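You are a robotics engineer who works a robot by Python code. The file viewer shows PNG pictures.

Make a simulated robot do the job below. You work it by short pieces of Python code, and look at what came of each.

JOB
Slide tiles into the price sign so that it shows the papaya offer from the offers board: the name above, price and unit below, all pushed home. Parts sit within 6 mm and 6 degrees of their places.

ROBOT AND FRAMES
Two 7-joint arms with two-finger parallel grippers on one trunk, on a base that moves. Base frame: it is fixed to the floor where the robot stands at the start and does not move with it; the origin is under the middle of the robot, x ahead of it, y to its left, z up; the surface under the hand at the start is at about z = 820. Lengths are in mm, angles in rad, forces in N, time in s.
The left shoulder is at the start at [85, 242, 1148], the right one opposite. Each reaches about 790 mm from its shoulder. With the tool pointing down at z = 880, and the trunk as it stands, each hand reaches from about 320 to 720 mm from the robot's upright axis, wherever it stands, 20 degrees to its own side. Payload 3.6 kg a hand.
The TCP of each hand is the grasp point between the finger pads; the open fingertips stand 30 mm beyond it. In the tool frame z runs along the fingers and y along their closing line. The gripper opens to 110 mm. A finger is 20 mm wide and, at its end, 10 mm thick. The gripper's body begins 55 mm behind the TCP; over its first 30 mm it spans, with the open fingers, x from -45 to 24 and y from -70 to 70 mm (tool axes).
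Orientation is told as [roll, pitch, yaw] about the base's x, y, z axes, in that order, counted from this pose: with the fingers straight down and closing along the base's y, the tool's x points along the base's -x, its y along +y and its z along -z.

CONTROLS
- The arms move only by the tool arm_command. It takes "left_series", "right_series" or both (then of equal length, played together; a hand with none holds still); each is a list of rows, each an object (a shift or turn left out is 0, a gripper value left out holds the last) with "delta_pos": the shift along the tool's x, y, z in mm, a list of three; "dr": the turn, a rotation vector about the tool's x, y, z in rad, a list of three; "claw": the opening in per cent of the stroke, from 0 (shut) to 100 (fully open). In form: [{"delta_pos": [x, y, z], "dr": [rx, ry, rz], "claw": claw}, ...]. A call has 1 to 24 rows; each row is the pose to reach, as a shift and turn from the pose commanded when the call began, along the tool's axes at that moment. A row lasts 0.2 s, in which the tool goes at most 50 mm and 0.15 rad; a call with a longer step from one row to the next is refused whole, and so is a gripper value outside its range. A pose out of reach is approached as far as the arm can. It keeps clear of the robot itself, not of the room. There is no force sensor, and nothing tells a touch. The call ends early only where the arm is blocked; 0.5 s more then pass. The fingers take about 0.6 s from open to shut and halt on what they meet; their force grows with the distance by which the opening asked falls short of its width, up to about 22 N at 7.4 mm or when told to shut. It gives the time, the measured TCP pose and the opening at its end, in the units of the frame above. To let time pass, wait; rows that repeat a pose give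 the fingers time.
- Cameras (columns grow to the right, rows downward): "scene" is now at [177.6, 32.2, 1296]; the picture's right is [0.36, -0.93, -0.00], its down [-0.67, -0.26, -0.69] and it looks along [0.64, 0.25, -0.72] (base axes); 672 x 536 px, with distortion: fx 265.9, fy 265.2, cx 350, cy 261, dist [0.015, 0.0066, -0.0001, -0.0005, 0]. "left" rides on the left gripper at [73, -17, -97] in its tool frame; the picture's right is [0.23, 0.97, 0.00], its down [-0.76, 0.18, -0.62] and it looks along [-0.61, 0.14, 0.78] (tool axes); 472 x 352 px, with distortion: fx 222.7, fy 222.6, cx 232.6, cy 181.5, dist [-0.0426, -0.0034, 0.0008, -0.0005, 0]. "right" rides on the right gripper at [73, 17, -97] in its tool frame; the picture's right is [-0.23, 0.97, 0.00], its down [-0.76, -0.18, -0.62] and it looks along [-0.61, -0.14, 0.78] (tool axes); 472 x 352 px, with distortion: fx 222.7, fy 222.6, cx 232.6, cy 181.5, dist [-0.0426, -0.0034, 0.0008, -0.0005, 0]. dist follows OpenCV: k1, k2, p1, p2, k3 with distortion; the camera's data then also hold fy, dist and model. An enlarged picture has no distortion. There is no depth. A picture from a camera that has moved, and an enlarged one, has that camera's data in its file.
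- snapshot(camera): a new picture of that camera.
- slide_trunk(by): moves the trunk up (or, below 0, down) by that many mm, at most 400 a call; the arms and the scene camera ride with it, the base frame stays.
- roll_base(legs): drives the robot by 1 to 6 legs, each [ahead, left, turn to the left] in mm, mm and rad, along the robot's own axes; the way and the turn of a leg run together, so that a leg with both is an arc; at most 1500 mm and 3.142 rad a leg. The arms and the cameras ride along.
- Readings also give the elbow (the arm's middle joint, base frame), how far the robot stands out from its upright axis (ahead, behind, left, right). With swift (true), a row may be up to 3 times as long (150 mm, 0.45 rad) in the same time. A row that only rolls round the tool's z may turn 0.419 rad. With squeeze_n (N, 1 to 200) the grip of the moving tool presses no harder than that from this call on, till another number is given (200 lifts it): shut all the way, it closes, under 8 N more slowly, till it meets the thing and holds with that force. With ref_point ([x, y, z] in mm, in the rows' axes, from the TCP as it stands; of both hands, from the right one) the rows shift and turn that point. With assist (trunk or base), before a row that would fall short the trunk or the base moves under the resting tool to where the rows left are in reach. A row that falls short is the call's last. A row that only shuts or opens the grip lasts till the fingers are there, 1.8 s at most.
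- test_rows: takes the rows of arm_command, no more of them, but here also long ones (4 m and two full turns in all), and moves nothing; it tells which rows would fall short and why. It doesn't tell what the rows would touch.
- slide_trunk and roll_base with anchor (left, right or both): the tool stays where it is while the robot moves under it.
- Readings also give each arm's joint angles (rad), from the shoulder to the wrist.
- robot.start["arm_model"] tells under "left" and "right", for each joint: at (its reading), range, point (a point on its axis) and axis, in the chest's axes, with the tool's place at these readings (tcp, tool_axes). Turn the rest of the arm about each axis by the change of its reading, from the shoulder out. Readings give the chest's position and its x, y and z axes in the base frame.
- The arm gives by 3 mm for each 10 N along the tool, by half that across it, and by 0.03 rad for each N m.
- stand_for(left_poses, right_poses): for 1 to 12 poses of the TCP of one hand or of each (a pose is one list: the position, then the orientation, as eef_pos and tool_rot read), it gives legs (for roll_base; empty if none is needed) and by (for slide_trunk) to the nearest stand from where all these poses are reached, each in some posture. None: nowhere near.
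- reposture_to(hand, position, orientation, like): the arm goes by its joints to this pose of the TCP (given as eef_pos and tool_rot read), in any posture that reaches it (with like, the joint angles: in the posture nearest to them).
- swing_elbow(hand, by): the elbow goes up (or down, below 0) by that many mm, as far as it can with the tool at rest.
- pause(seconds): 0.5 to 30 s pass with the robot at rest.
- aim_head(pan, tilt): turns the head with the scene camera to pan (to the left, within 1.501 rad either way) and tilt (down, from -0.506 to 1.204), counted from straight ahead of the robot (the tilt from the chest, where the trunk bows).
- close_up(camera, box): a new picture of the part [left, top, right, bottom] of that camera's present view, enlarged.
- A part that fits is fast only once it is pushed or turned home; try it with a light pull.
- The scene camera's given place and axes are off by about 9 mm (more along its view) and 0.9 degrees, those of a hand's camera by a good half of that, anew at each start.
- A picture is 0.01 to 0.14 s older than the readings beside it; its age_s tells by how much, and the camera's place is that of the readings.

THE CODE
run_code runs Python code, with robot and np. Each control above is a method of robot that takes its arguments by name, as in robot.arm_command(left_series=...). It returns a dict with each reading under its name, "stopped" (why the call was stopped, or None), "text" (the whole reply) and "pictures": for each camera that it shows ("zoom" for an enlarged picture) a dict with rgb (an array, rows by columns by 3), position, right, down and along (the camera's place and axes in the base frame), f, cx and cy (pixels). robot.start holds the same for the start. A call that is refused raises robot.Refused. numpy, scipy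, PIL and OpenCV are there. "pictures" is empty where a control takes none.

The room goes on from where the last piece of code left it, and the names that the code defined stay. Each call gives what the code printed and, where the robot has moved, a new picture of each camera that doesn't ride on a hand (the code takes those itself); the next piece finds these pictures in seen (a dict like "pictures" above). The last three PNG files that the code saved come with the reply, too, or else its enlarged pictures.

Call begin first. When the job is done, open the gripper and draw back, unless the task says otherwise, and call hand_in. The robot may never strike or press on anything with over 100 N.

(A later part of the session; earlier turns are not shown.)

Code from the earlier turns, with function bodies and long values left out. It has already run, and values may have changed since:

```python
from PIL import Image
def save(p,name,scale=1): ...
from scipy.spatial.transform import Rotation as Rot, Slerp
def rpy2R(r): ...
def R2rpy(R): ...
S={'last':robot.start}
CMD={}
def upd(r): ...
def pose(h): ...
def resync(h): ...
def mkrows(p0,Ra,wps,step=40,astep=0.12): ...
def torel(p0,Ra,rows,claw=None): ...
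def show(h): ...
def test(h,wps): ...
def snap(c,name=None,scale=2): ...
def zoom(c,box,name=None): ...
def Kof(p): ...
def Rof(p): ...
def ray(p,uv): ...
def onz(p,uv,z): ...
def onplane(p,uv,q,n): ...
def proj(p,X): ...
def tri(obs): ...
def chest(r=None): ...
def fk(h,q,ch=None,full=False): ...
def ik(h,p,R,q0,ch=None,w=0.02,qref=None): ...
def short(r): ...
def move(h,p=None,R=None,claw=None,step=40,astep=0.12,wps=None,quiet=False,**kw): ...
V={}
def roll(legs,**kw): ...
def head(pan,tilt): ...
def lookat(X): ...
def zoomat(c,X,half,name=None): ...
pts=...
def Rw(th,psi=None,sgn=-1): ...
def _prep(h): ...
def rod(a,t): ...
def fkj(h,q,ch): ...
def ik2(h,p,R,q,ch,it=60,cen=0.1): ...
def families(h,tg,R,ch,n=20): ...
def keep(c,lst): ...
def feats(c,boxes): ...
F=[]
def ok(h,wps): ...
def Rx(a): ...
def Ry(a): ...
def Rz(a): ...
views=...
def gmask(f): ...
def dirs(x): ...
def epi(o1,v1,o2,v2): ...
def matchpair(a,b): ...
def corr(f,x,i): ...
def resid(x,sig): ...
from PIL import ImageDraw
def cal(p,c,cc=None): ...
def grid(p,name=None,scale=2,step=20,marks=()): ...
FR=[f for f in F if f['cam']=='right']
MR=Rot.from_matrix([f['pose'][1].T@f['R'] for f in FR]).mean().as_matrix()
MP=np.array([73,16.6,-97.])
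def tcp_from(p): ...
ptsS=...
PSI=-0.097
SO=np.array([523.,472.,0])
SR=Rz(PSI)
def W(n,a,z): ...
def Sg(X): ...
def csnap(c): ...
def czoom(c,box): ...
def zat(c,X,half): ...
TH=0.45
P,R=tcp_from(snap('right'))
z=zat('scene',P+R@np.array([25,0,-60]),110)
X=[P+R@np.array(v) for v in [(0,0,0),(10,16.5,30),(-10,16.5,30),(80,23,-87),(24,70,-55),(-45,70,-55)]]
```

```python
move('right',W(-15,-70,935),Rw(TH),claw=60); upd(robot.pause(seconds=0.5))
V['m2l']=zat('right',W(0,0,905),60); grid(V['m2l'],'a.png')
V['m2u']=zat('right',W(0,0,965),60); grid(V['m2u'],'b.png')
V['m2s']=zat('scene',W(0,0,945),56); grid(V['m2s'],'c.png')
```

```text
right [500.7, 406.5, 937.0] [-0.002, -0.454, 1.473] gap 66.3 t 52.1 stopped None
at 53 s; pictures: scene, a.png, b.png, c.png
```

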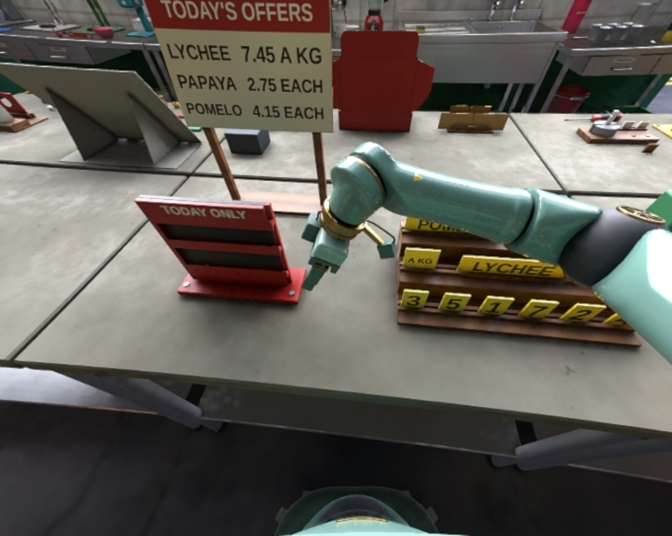

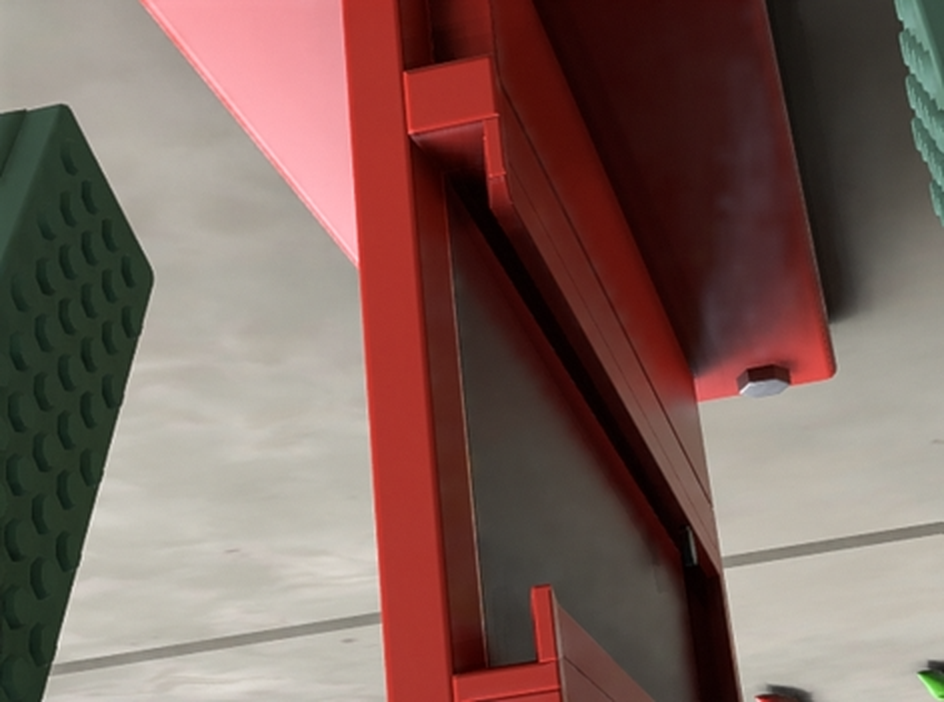

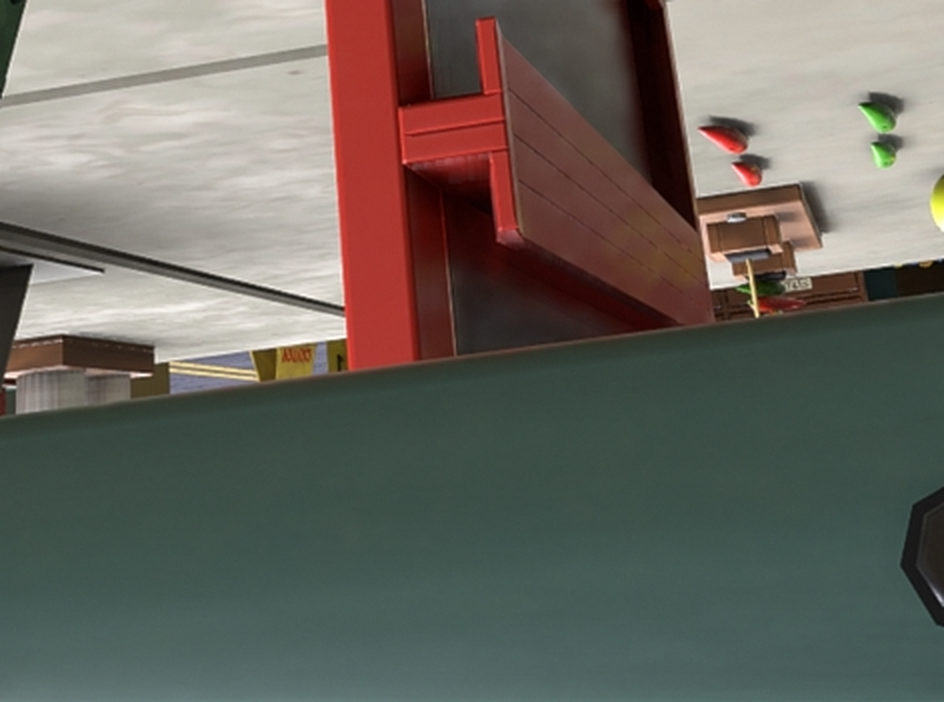

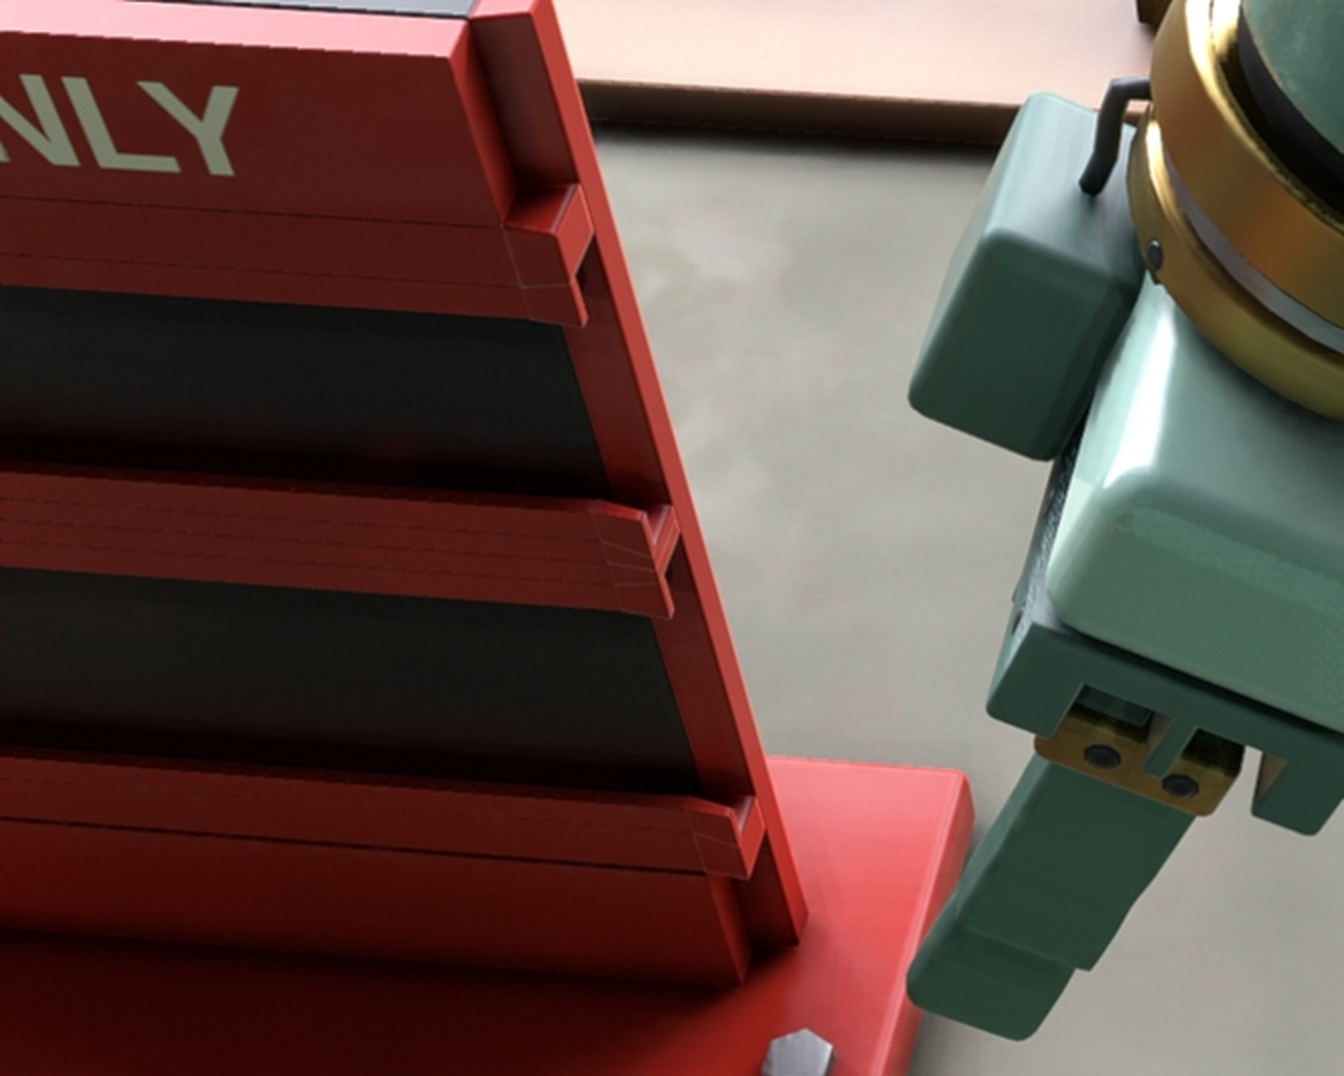

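```python
V['r_m0c']=cal(V['r_m0'],'right'); V['r_m0bc']=cal(V['r_m0b'],'right')
def h2(uv): return ((uv[0]+.5)/2-.5,(uv[1]+.5)/2-.5)
M={'A_floorL_back':{'m1l':(388,171),'r_m0c':(438,447),'m2l':(410,135),'m2s':(752,797)},
'B_floorL_front':{'m1l':(466,153),'r_m0c':(491,441),'m2l':(484,120)},
'C_ceilL_back':{'m1l':(448,657),'r_m0bc':(467,166),'m1u':(365,46),'m2l':(453,676),'m2u':(400,107)},
'D_ceilL_front':{'m1l':(537,639),'r_m0bc':(528,159),'m1u':(447,29),'m2l':(538,662),'m2u':(484,94)},
'E_floorU_back':{'m1u':(371,92),'r_m0bc':(471,200),'m2u':(404,165),'m2s':(669,504)},
'F_floorU_front':{'m1u':(454,75),'r_m0bc':(533,193),'m2u':(489,153)},
'G_ceilU_back':{'m1u':(431,570),'r_m0bc':(504,542),'m2s':(593,238)},
'H_ceilU_front':{'m1u':(523,553),'r_m0bc':(568,535)},
'lipL_bot_out':{'m1l':(489,201),'m2l':(505,174),'m2s':(724,813)},
'lipL_top_out':{'m1l':(546,568),'m2l':(550,586),'m2u':(495,18),'m2s':(668,618)},
'lipU_bot_out':{'m1u':(479,134),'m2u':(516,229),'m2s':(643,518)},
'lipU_top_out':{'m1u':(531,476),'r_m0bc':(577,481),'m2s':(580,326)},
'railB_out':{'m1l':(472,90),'m2l':(489,56),'m2s':(747,879),'r_m0c':(498,394)},
'railT_out':{'m1u':(553,637),'m2s':(556,236),'r_m0bc':(587,593)}}
for k,o in M.items():
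    X,e=tri([(V[n],h2(uv)) for n,uv in o.items()]); print(k,Sg(X),e)
print('on plane a=0')
for k,o in M.items():
    print(k,[Sg(onplane(V[n],h2(uv),W(0,0,0),SR[:,1]))[[0,2]] for n,uv in o.items() if n!='m2s'])
```

```text
A_floorL_back [  5.97   1.05 874.85] [0.73, 0.84, 0.36, 0.07]
B_floorL_front [ -3.05   1.78 874.34] [0.65, 0.89, 0.54]
C_ceilL_back [  6.44   1.23 940.46] [0.5, 0.83, 0.47, 0.32, 0.43]
D_ceilL_front [ -2.88   1.23 940.45] [0.55, 0.86, 0.4, 0.25, 0.35]
E_floorU_back [  6.32   0.95 946.39] [0.68, 0.69, 0.37, 0.13]
F_floorU_front [ -3.07   0.12 946.79] [0.67, 0.66, 0.25]
G_ceilU_back [   6.4     0.86 1001.35] [1.08, 0.2, 0.92]
H_ceilU_front [  -2.94   -6.48 1004.22] [0.27, 0.27]
lipL_bot_out [ -4.73   1.52 882.99] [0.35, 0.6, 0.3]
lipL_top_out [ -5.11   0.88 932.8 ] [0.63, 0.24, 0.25, 0.28]
lipU_bot_out [ -4.86   0.32 954.82] [0.54, 0.39, 0.25]
lipU_top_out [ -4.66   1.09 993.61] [0.78, 0.55, 0.25]
railB_out [ -4.94   0.72 866.02] [0.8, 0.6, 0.15, 1.15]
railT_out [  -4.42    0.77 1010.42] [0.67, 0.49, 0.2]
on plane a=0
A_floorL_back [array([  6.34, 876.5 ]), array([  5.6 , 874.72]), array([  5.51, 875.83])]
B_floorL_front [array([ -2.77, 876.64]), array([ -3.21, 874.63]), array([ -3.77, 875.87])]
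C_ceilL_back [array([  6.66, 941.54]), array([  6.26, 940.23]), array([  6.65, 941.51]), array([  5.83, 940.89]), array([  5.69, 940.82])]
D_ceilL_front [array([ -2.58, 941.61]), array([ -3.05, 940.19]), array([ -2.71, 941.53]), array([ -3.37, 940.81]), array([ -3.47, 940.83])]
E_floorU_back [array([  6.65, 947.49]), array([  6.17, 946.15]), array([  5.79, 946.82])]
F_floorU_front [array([ -2.73, 947.5 ]), array([ -3.22, 946.13]), array([ -3.34, 946.89])]
G_ceilU_back [array([   6.82, 1002.57]), array([   6.36, 1001.47])]
H_ceilU_front [array([  -2.47, 1002.43]), array([  -2.74, 1001.54])]
lipL_bot_out [array([ -4.52, 884.29]), array([ -5.6 , 883.65])]
lipL_top_out [array([ -4.57, 933.51]), array([ -5.52, 933.12]), array([ -5.53, 933.05])]
lipU_bot_out [array([ -4.46, 955.36]), array([ -5.29, 954.74])]
lipU_top_out [array([ -4.4 , 994.71]), array([ -4.87, 993.5 ])]
railB_out [array([ -4.53, 867.6 ]), array([ -5.24, 867.17]), array([ -5.25, 865.19])]
railT_out [array([  -4.14, 1011.21]), array([  -4.48, 1010.49])]
at 53 s; pictures: none, as the robot has not moved
```

```python
print('spray box',onz(cal(V['s1_rack'],'scene'),(468,132),820),onz(cal(V['s1_rack'],'scene'),(439,118),820))
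def lines(p,segs,name,scale=2,col='cyan',im=None):
    if im is None: im=grid(p,None,scale)
    d=ImageDraw.Draw(im)
    for a,b in segs:
        uv=(proj(p,np.linspace(a,b,12))+.5)*scale-.5; d.line([tuple(x) for x in uv],fill=col,width=1)
    if name: im.save(name)
    return im
NC=1.65
segs=[(W(-4.9,1,z),W(-4.9,205,z)) for z in(866,884.8,930.8,956.6,991.6)]+[(W(4.2,9,877),W(4.2,9,938.5)),(W(4.2,205,877),W(4.2,205,938.5))]
lines(V['m2l'],segs,'a.png'); lines(cal(V['s1_sign'],'scene'),segs,'b.png')
TP={k:tri(list(zip([cal(V[n],'scene') for n in('s0_rack','s1_rack')],u)))[0] for k,u in pts.items()}
for k in TP: print(k,Sg(TP[k]))
g=Sg(TP['PAP_TR'])
wps=[(W(-15,-90,1060),Rw(TH)),(W(g[0],g[1]+10,1060),Rw(TH)),(W(g[0],g[1]-5,1015),Rw(TH))]
if ok('right',wps): move('right',wps=wps,claw=30)
upd(robot.pause(seconds=0.5)); print(S['last']['right_joint angles'],S['last']['right_elbow'])
V['p1']=czoom('right',[140,20,380,200]); grid(V['p1'],'c.png')
```

```text
spray box [ 688.87 -418.99  820.  ] [ 759.56 -432.38  820.  ]
3TL [ -31.91 -232.62  892.23]
3TR [ -32.44 -278.1   892.31]
5TL [ -32.65 -308.04  894.51]
5TR [ -32.54 -351.61  892.72]
7TL [ -31.39 -456.4   893.32]
7TR [ -33.06 -500.43  892.61]
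2TL [ -30.83 -529.99  893.42]
2TR [ -33.34 -574.53  893.98]
EACH_TL [  37.57 -585.32  932.31]
EACH_TR [  37.61 -649.53  931.25]
PAP_TL [ 106.28 -451.1   960.34]
PAP_TR [ 104.86 -648.15  962.15]
POM_TL [ 106.33 -233.67  960.9 ]
POM_TR [ 106.45 -430.94  961.41]
LY_TL [  37.27 -342.68  921.45]
LY_TR [  36.79 -539.96  922.24]
rackFL [ -64.23 -227.76  824.03]
right [565.6, -186.6, 1015.7] [-0.002, -0.454, 1.473] gap 33.5 t 57.2 stopped None
[1.792, 1.014, -1.48, 0.723, -1.953, 2.162, 0.691] [287.3, -159.9, 1159.5]
at 58 s; pictures: scene, a.png, b.png, c.png
```

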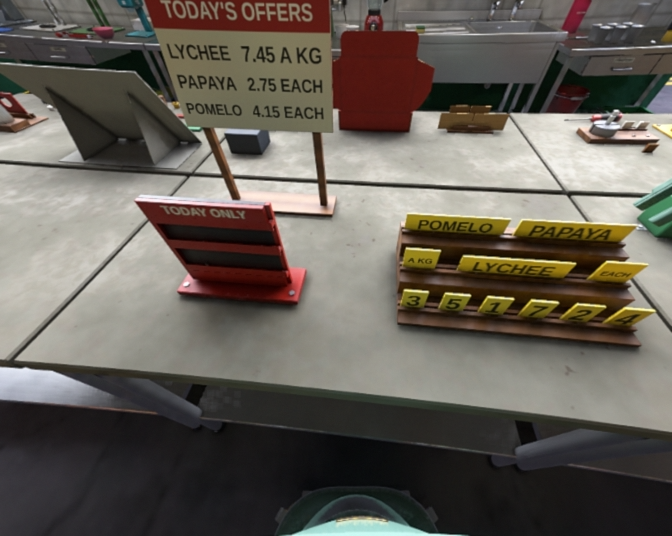

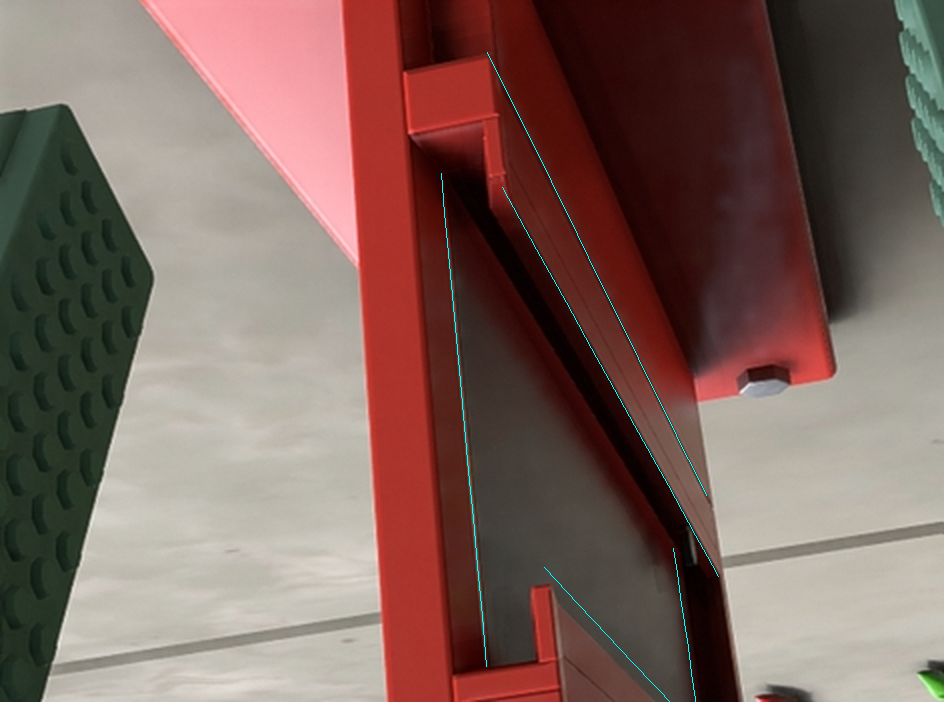

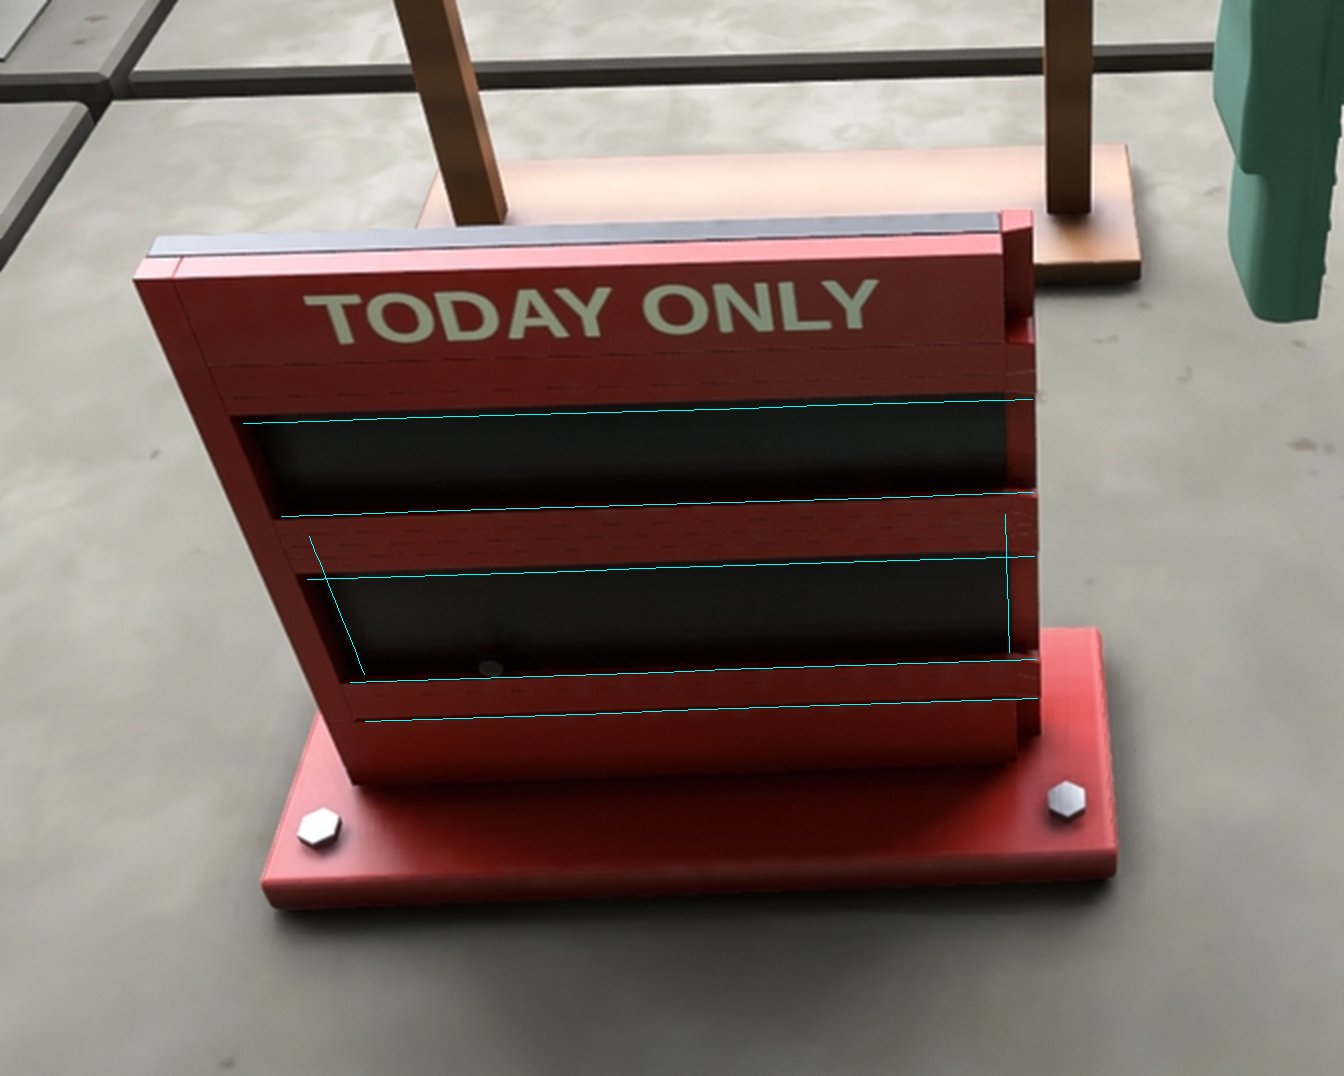

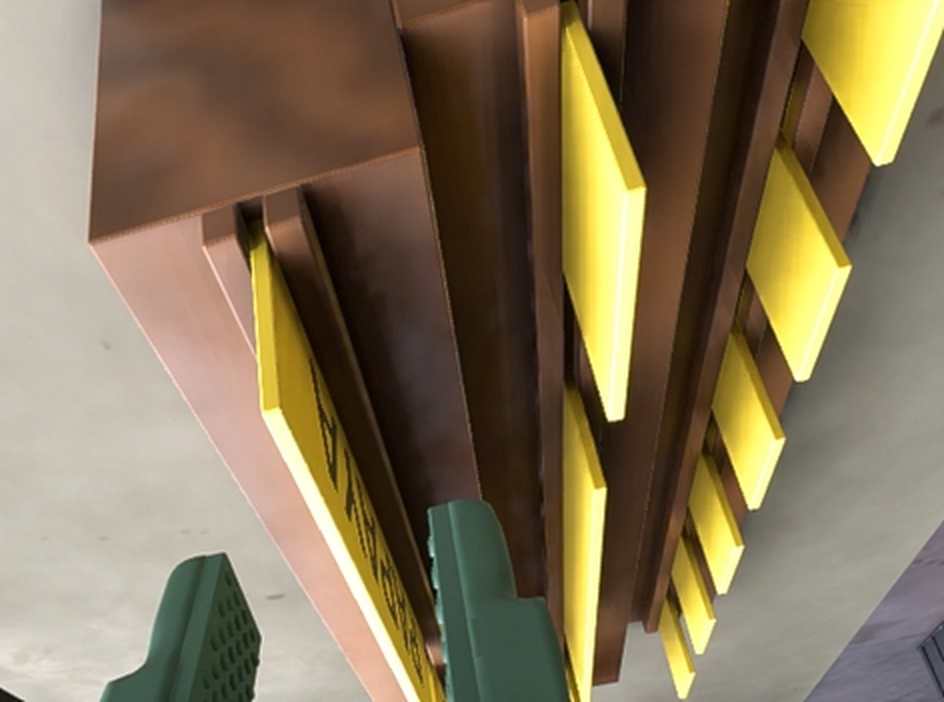

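```python
head(-0.75,0.75)
V['p1s']=zat('scene',W(105,-610,965),60); grid(V['p1s'],'a.png')
V['p1s2']=zat('scene',W(0,-570,900),60); grid(V['p1s2'],'b.png')
V['p1s3']=zat('scene',W(-32,-390,880),60); grid(V['p1s3'],'c.png')
for k,uv,zz in [('PAP TR b',(261,412),961.5),('PAP TR f',(279,409),961.5),('EA TR b',(630,190),932),('EA TR f',(645,188),932),('EA TL b',(607,420),932),('EA TL f',(624,419),932),('2 TR b',(837,267),893),('2 TR f',(851,265),893),('2 TL f',(809,379),893),('7 TR f',(785,439),893),('7 TL f',(759,508),893),('5 TR f',(717,621),893),('5 TL f',(705,652),893)]:
    print(k,Sg(onz(V['p1'],h2(uv),zz)))
```

```text
PAP TR b [ 113.55 -659.2   961.5 ]
PAP TR f [ 110.49 -658.88  961.5 ]
EA TR b [  45.79 -658.35  932.  ]
EA TR f [  43.25 -657.96  932.  ]
EA TL b [  46.88 -596.5   932.  ]
EA TL f [  42.84 -595.42  932.  ]
2 TR b [ -20.89 -585.98  893.  ]
2 TR f [ -24.42 -585.49  893.  ]
2 TL f [ -25.05 -541.95  893.  ]
7 TR f [ -24.82 -512.25  893.  ]
7 TL f [ -25.13 -469.04  893.  ]
5 TR f [ -26.15 -364.77  893.  ]
5 TL f [ -26.28 -324.67  893.  ]
at 59 s; pictures: scene, a.png, b.png, c.png
```

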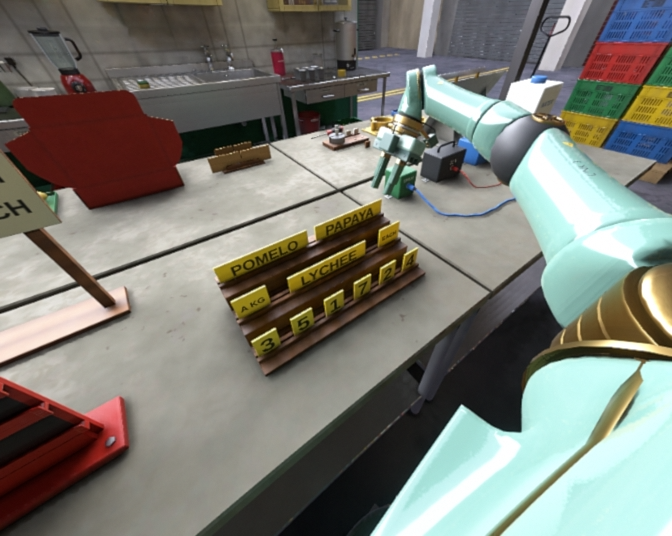

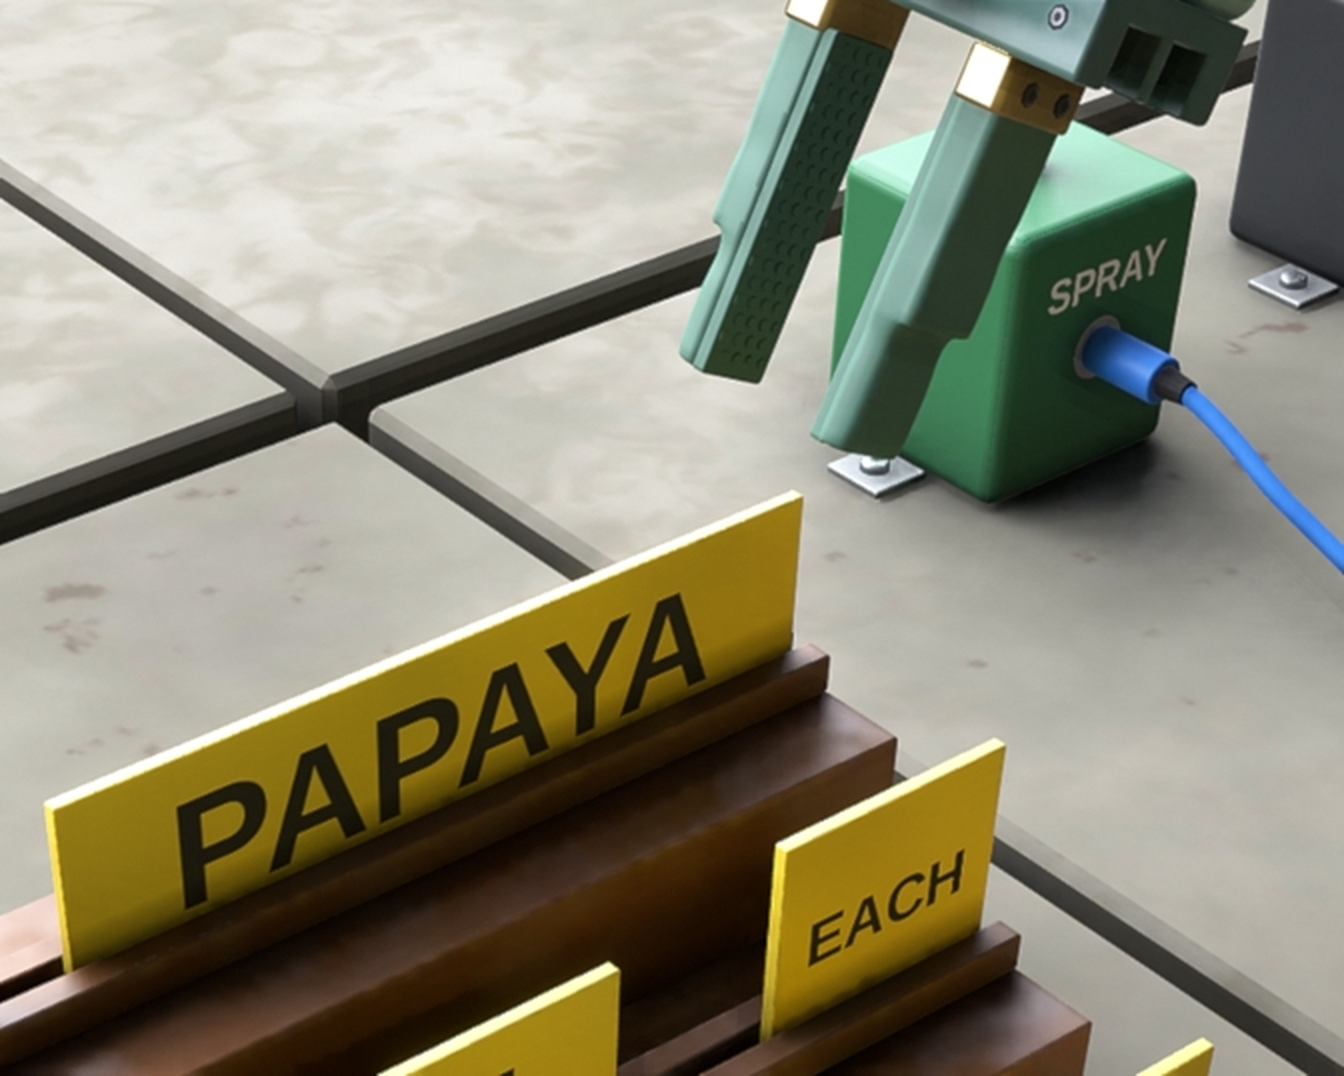

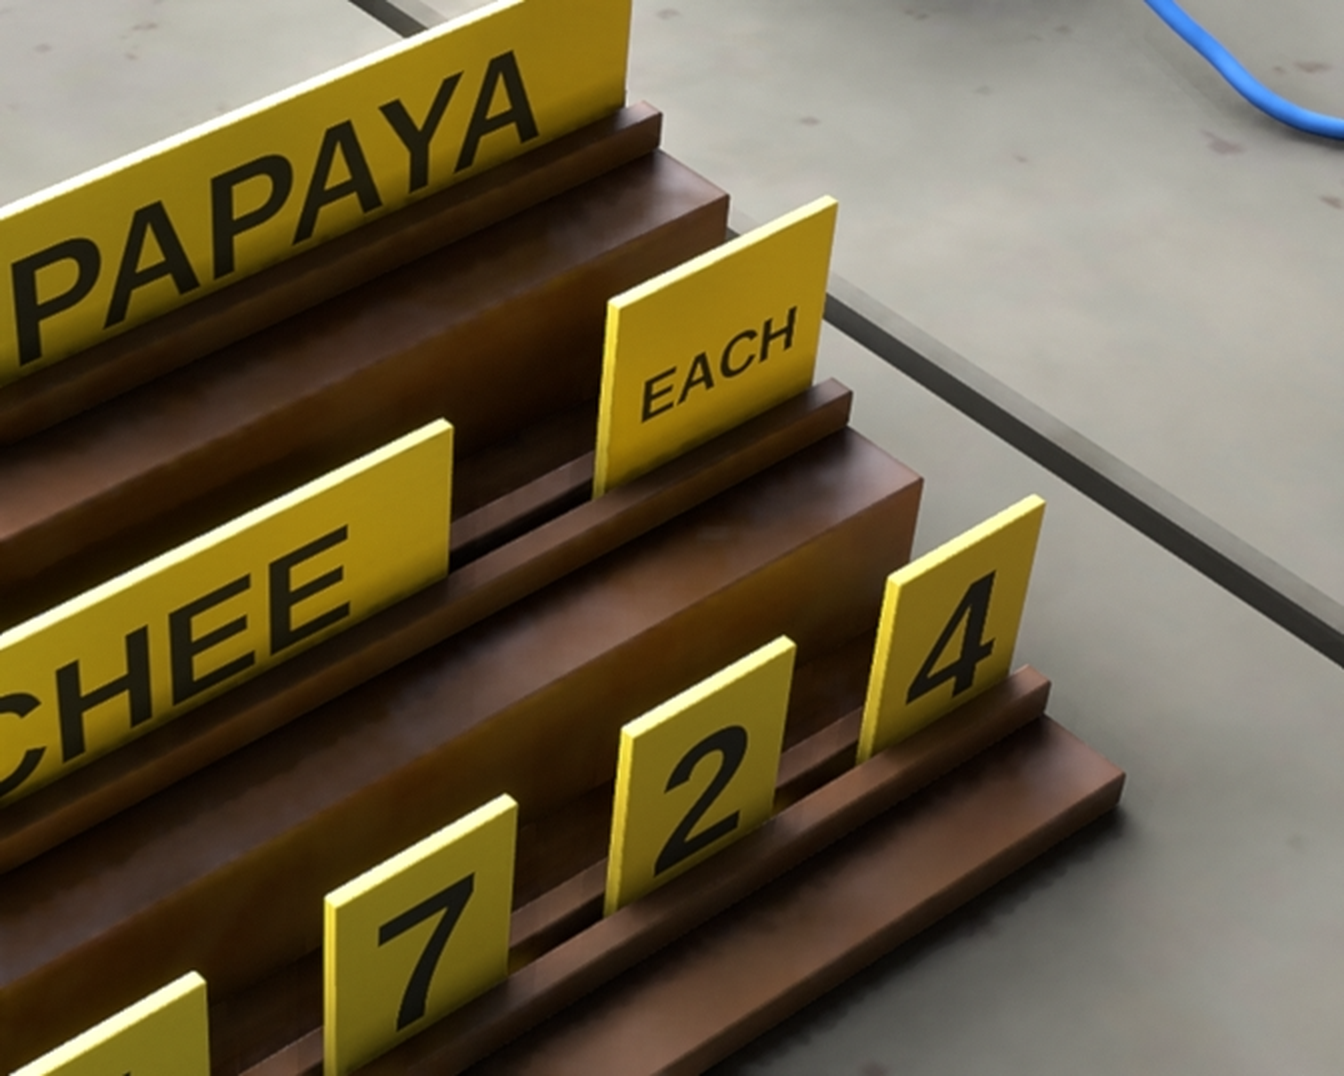

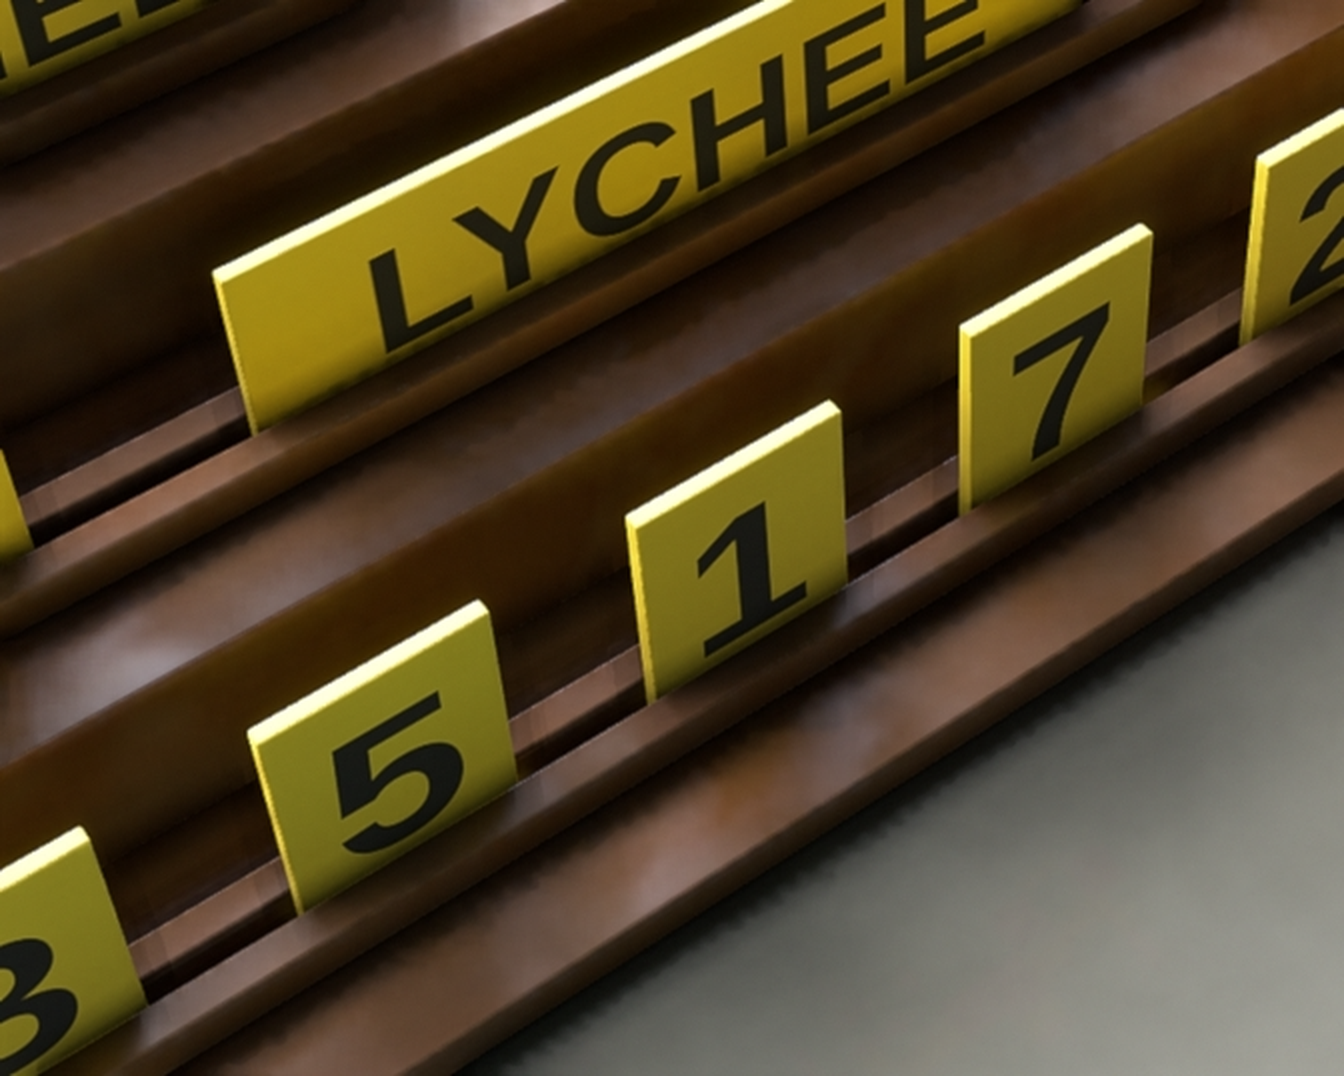

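```python
T={'PAP_TRf':{'p1':(279,409),'p1s':(803,497)},'PAP_TRb':{'p1':(261,412),'p1s':(793,490)},
'EA_TRf':{'p1':(645,188),'p1s':(1005,744),'p1s2':(837,202)},'EA_TLf':{'p1':(624,419),'p1s':(785,852),'p1s2':(619,309)},
'2_TRf':{'p1':(851,265),'p1s2':(795,645)},'2_TLf':{'p1':(809,379),'p1s2':(632,737),'p1s3':(1268,167)},
'7_TRf':{'p1':(785,439),'p1s2':(517,804),'p1s3':(1152,234)},'7_TLf':{'p1':(759,508),'p1s2':(335,907),'p1s3':(970,336)},
'5_TRf':{'p1':(717,621),'p1s3':(489,613)},'5_TLf':{'p1':(705,652),'p1s3':(257,745)},'4_TLf':{'p1':(891,164),'p1s2':(897,586)},'LY_TRf':{'p1':(607,487),'p1s2':(453,427)}}
for k,o in T.items():
    X,e=tri([(V[n],h2(uv)) for n,uv in o.items()]); print(k,Sg(X),e); TP[k]=X
# overlay on earlier hand views from this stand
ims=[]
for i in (9,10,11,12):
    f=F[i]; 
    p=cal(f['pics'][0],'right'); ims.append(np.array(grid(p,None,2,marks=[(proj(p,[TP[k] for k in T]),'red')])))
Image.fromarray(np.vstack([np.hstack(ims[:2]),np.hstack(ims[2:])])).save('a.png')
```

```text
PAP_TRf [ 111.11 -654.49  956.85] [0.78, 0.78]
PAP_TRb [ 114.5  -654.66  956.89] [0.56, 0.56]
EA_TRf [  40.74 -654.3   926.78] [1.1, 0.55, 0.56]
EA_TLf [  40.43 -589.24  926.73] [1.0, 0.4, 0.61]
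2_TRf [ -29.45 -578.92  886.41] [0.91, 0.91]
2_TLf [ -29.89 -534.12  886.69] [0.93, 0.38, 0.54]
7_TRf [ -29.89 -503.68  886.66] [1.33, 0.67, 0.66]
7_TLf [ -29.87 -458.92  886.79] [1.02, 0.55, 0.48]
5_TRf [ -30.3  -352.93  887.55] [0.99, 0.99]
5_TLf [ -30.54 -308.51  886.83] [0.26, 0.26]
4_TLf [ -29.53 -608.66  886.61] [0.81, 0.81]
LY_TRf [  40.5  -544.08  916.68] [0.64, 0.64]
at 59 s; pictures: a.png
```

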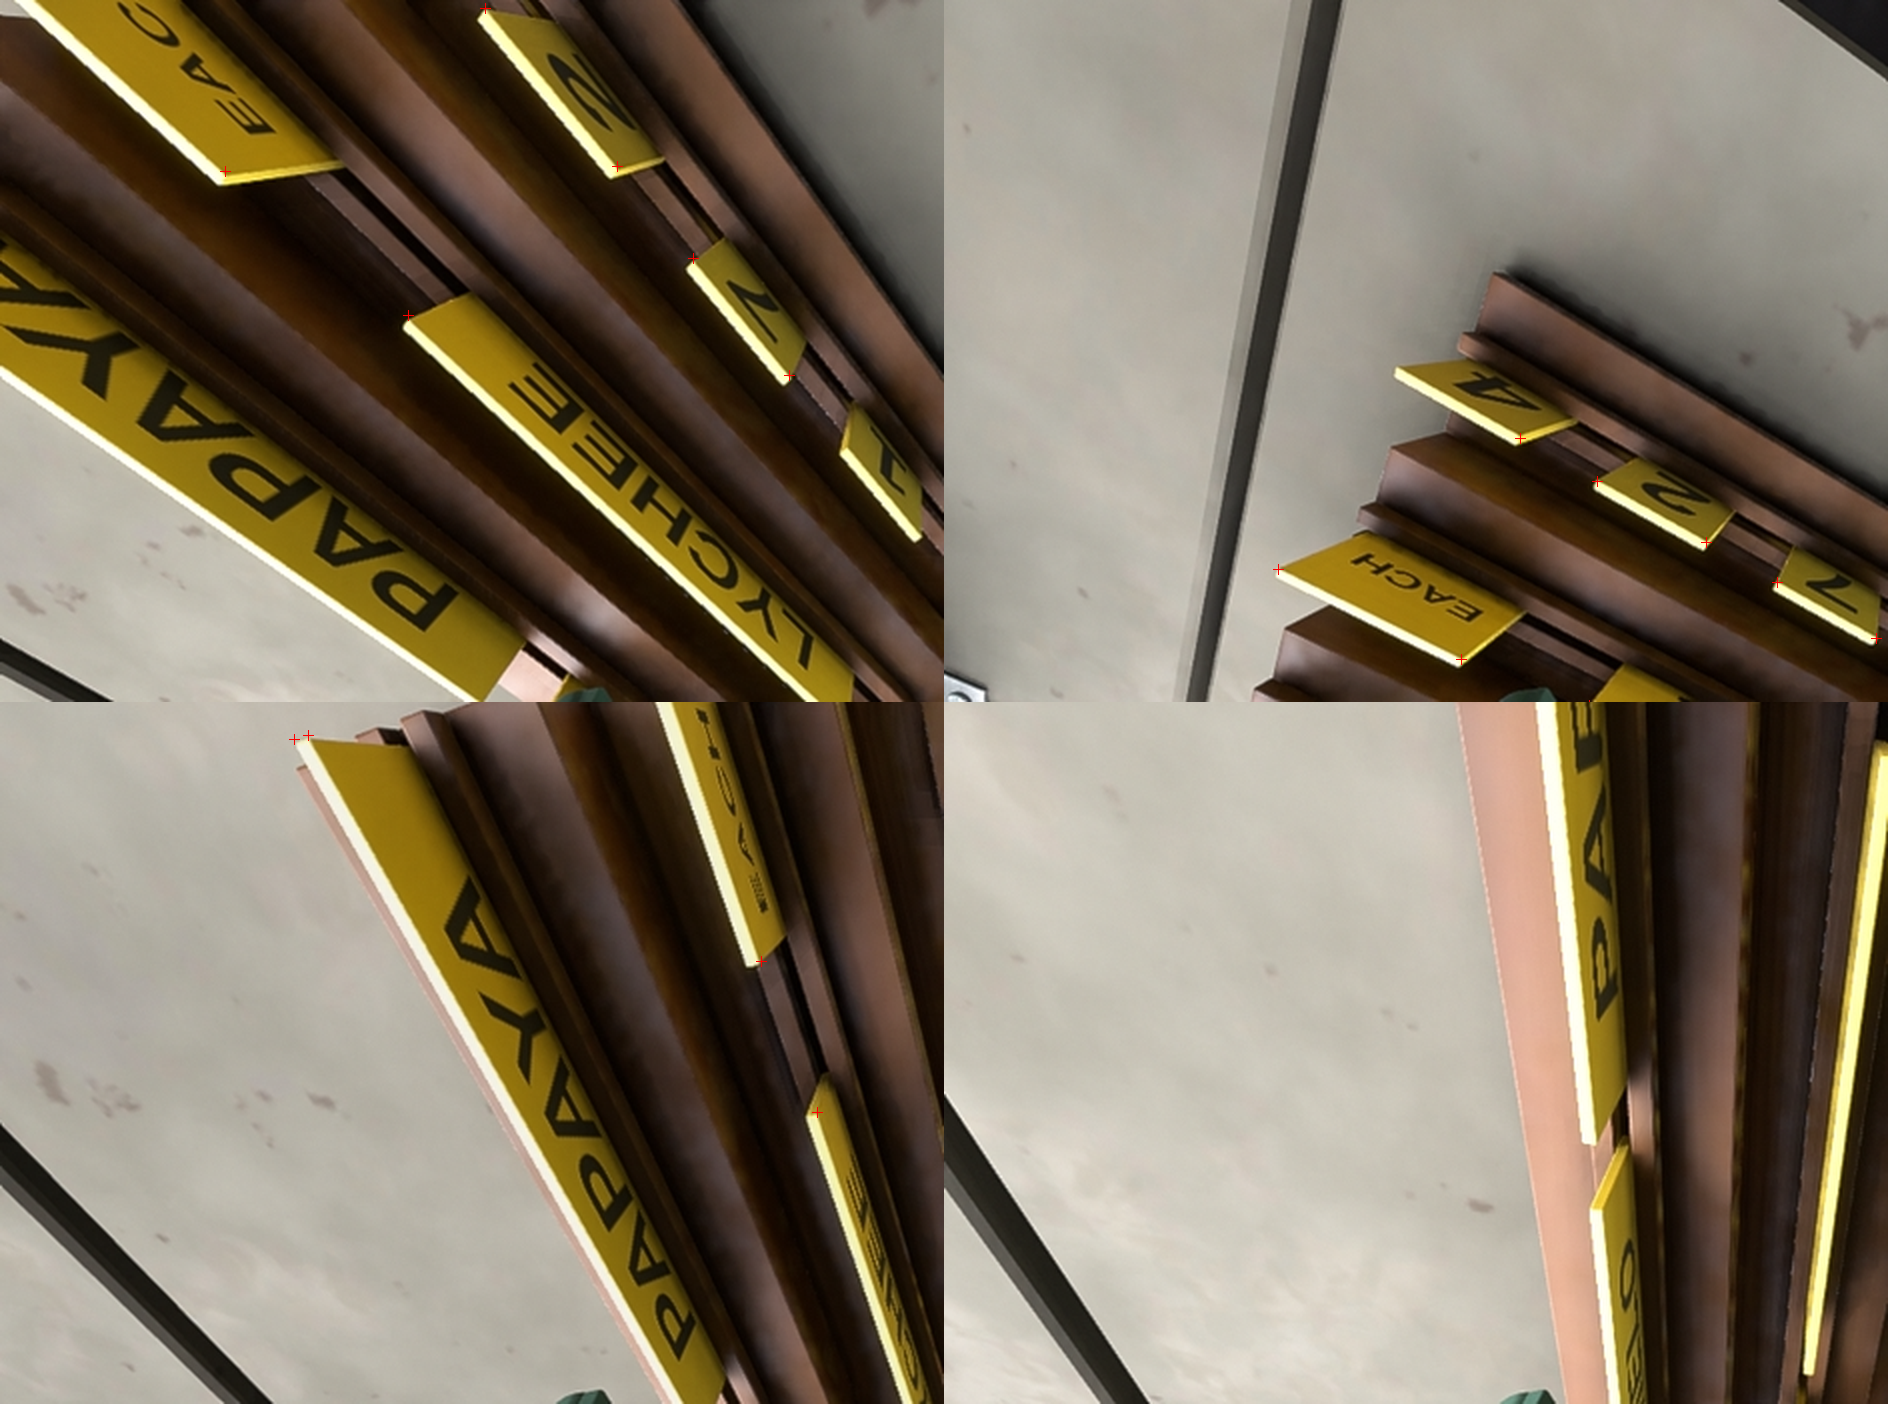

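```python
for uv in [(249,225),(264,222),(261,412),(279,409)]: print(Sg(onplane(V['p1'],h2(uv),W(0,-654.3,0),SR[:,1])))
print(Sg(onz(V['p1'],h2((405,701)),957)),Sg(onz(V['p1'],h2((421,701)),957)))
def now():
    return tcp_from(snap('right'))
def tipof(P,R): return P+R[:,2]*30
def tcp4(n,a,z,R): return W(n,a,z)-R[:,2]*30
def servo(p,R,iters=3,tol=0.5,rtol=0.003,claw=None):
    for i in range(iters+1):
        P,Rm=now(); e=p-P; er=Rot.from_matrix(R@Rm.T).as_rotvec()
        if (np.abs(e).max()<tol and np.abs(er).max()<rtol) or i==iters: break
        assert np.linalg.norm(e)<8 and np.linalg.norm(er)<0.04,(e,er)
        move('right',CMD['right'][0]+e,Rot.from_rotvec(er).as_matrix()@CMD['right'][1],claw=claw,quiet=True)
    print('servo',i,'err',e@SR,'rot mrad',er@SR*1000,'tip',Sg(tipof(P,Rm)))
    return P,Rm
def shift(dn=0,da=0,dz=0,step=40,**kw):
    return move('right',CMD['right'][0]+SR@np.array([dn,da,dz],float),step=step,**kw)
Rg=Rw(TH)
move('right',tcp4(112.3,-654.3+13,970,Rg),Rg,claw=22)
servo(tcp4(112.3,-654.3+13,970,Rg),Rg)
shift(dz=-40,step=15)
P,R=servo(tcp4(112.3,-654.3+13,930,Rg),Rg)
z=czoom('right',[150,60,330,260]); V['g1']=z; grid(z,'a.png')
z=zat('scene',W(112,-640,945),56); grid(z,'b.png')
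```

```text
[ 114.81 -654.3   909.03]
[ 111.68 -654.3   909.36]
[ 114.98 -654.3   957.05]
[ 111.69 -654.3   957.35]
[ 116.02 -501.34  957.  ] [ 110.91 -498.61  957.  ]
right [569.9, -186.9, 997.2] [0.001, -0.452, 1.471] gap 24.4 t 59.9 stopped None
servo 3 err [-0.65  0.25  0.87] rot mrad [ 0.85 -4.29 -1.94] tip [ 112.81 -641.58  969.12]
right [572.8, -189.2, 957.8] [0.002, -0.45, 1.474] gap 24.4 t 62.6 stopped None
servo 3 err [0.17 0.15 0.34] rot mrad [ 1.94 -1.84  3.32] tip [ 112.12 -641.5   929.63]
at 65 s; pictures: scene, a.png, b.png
```

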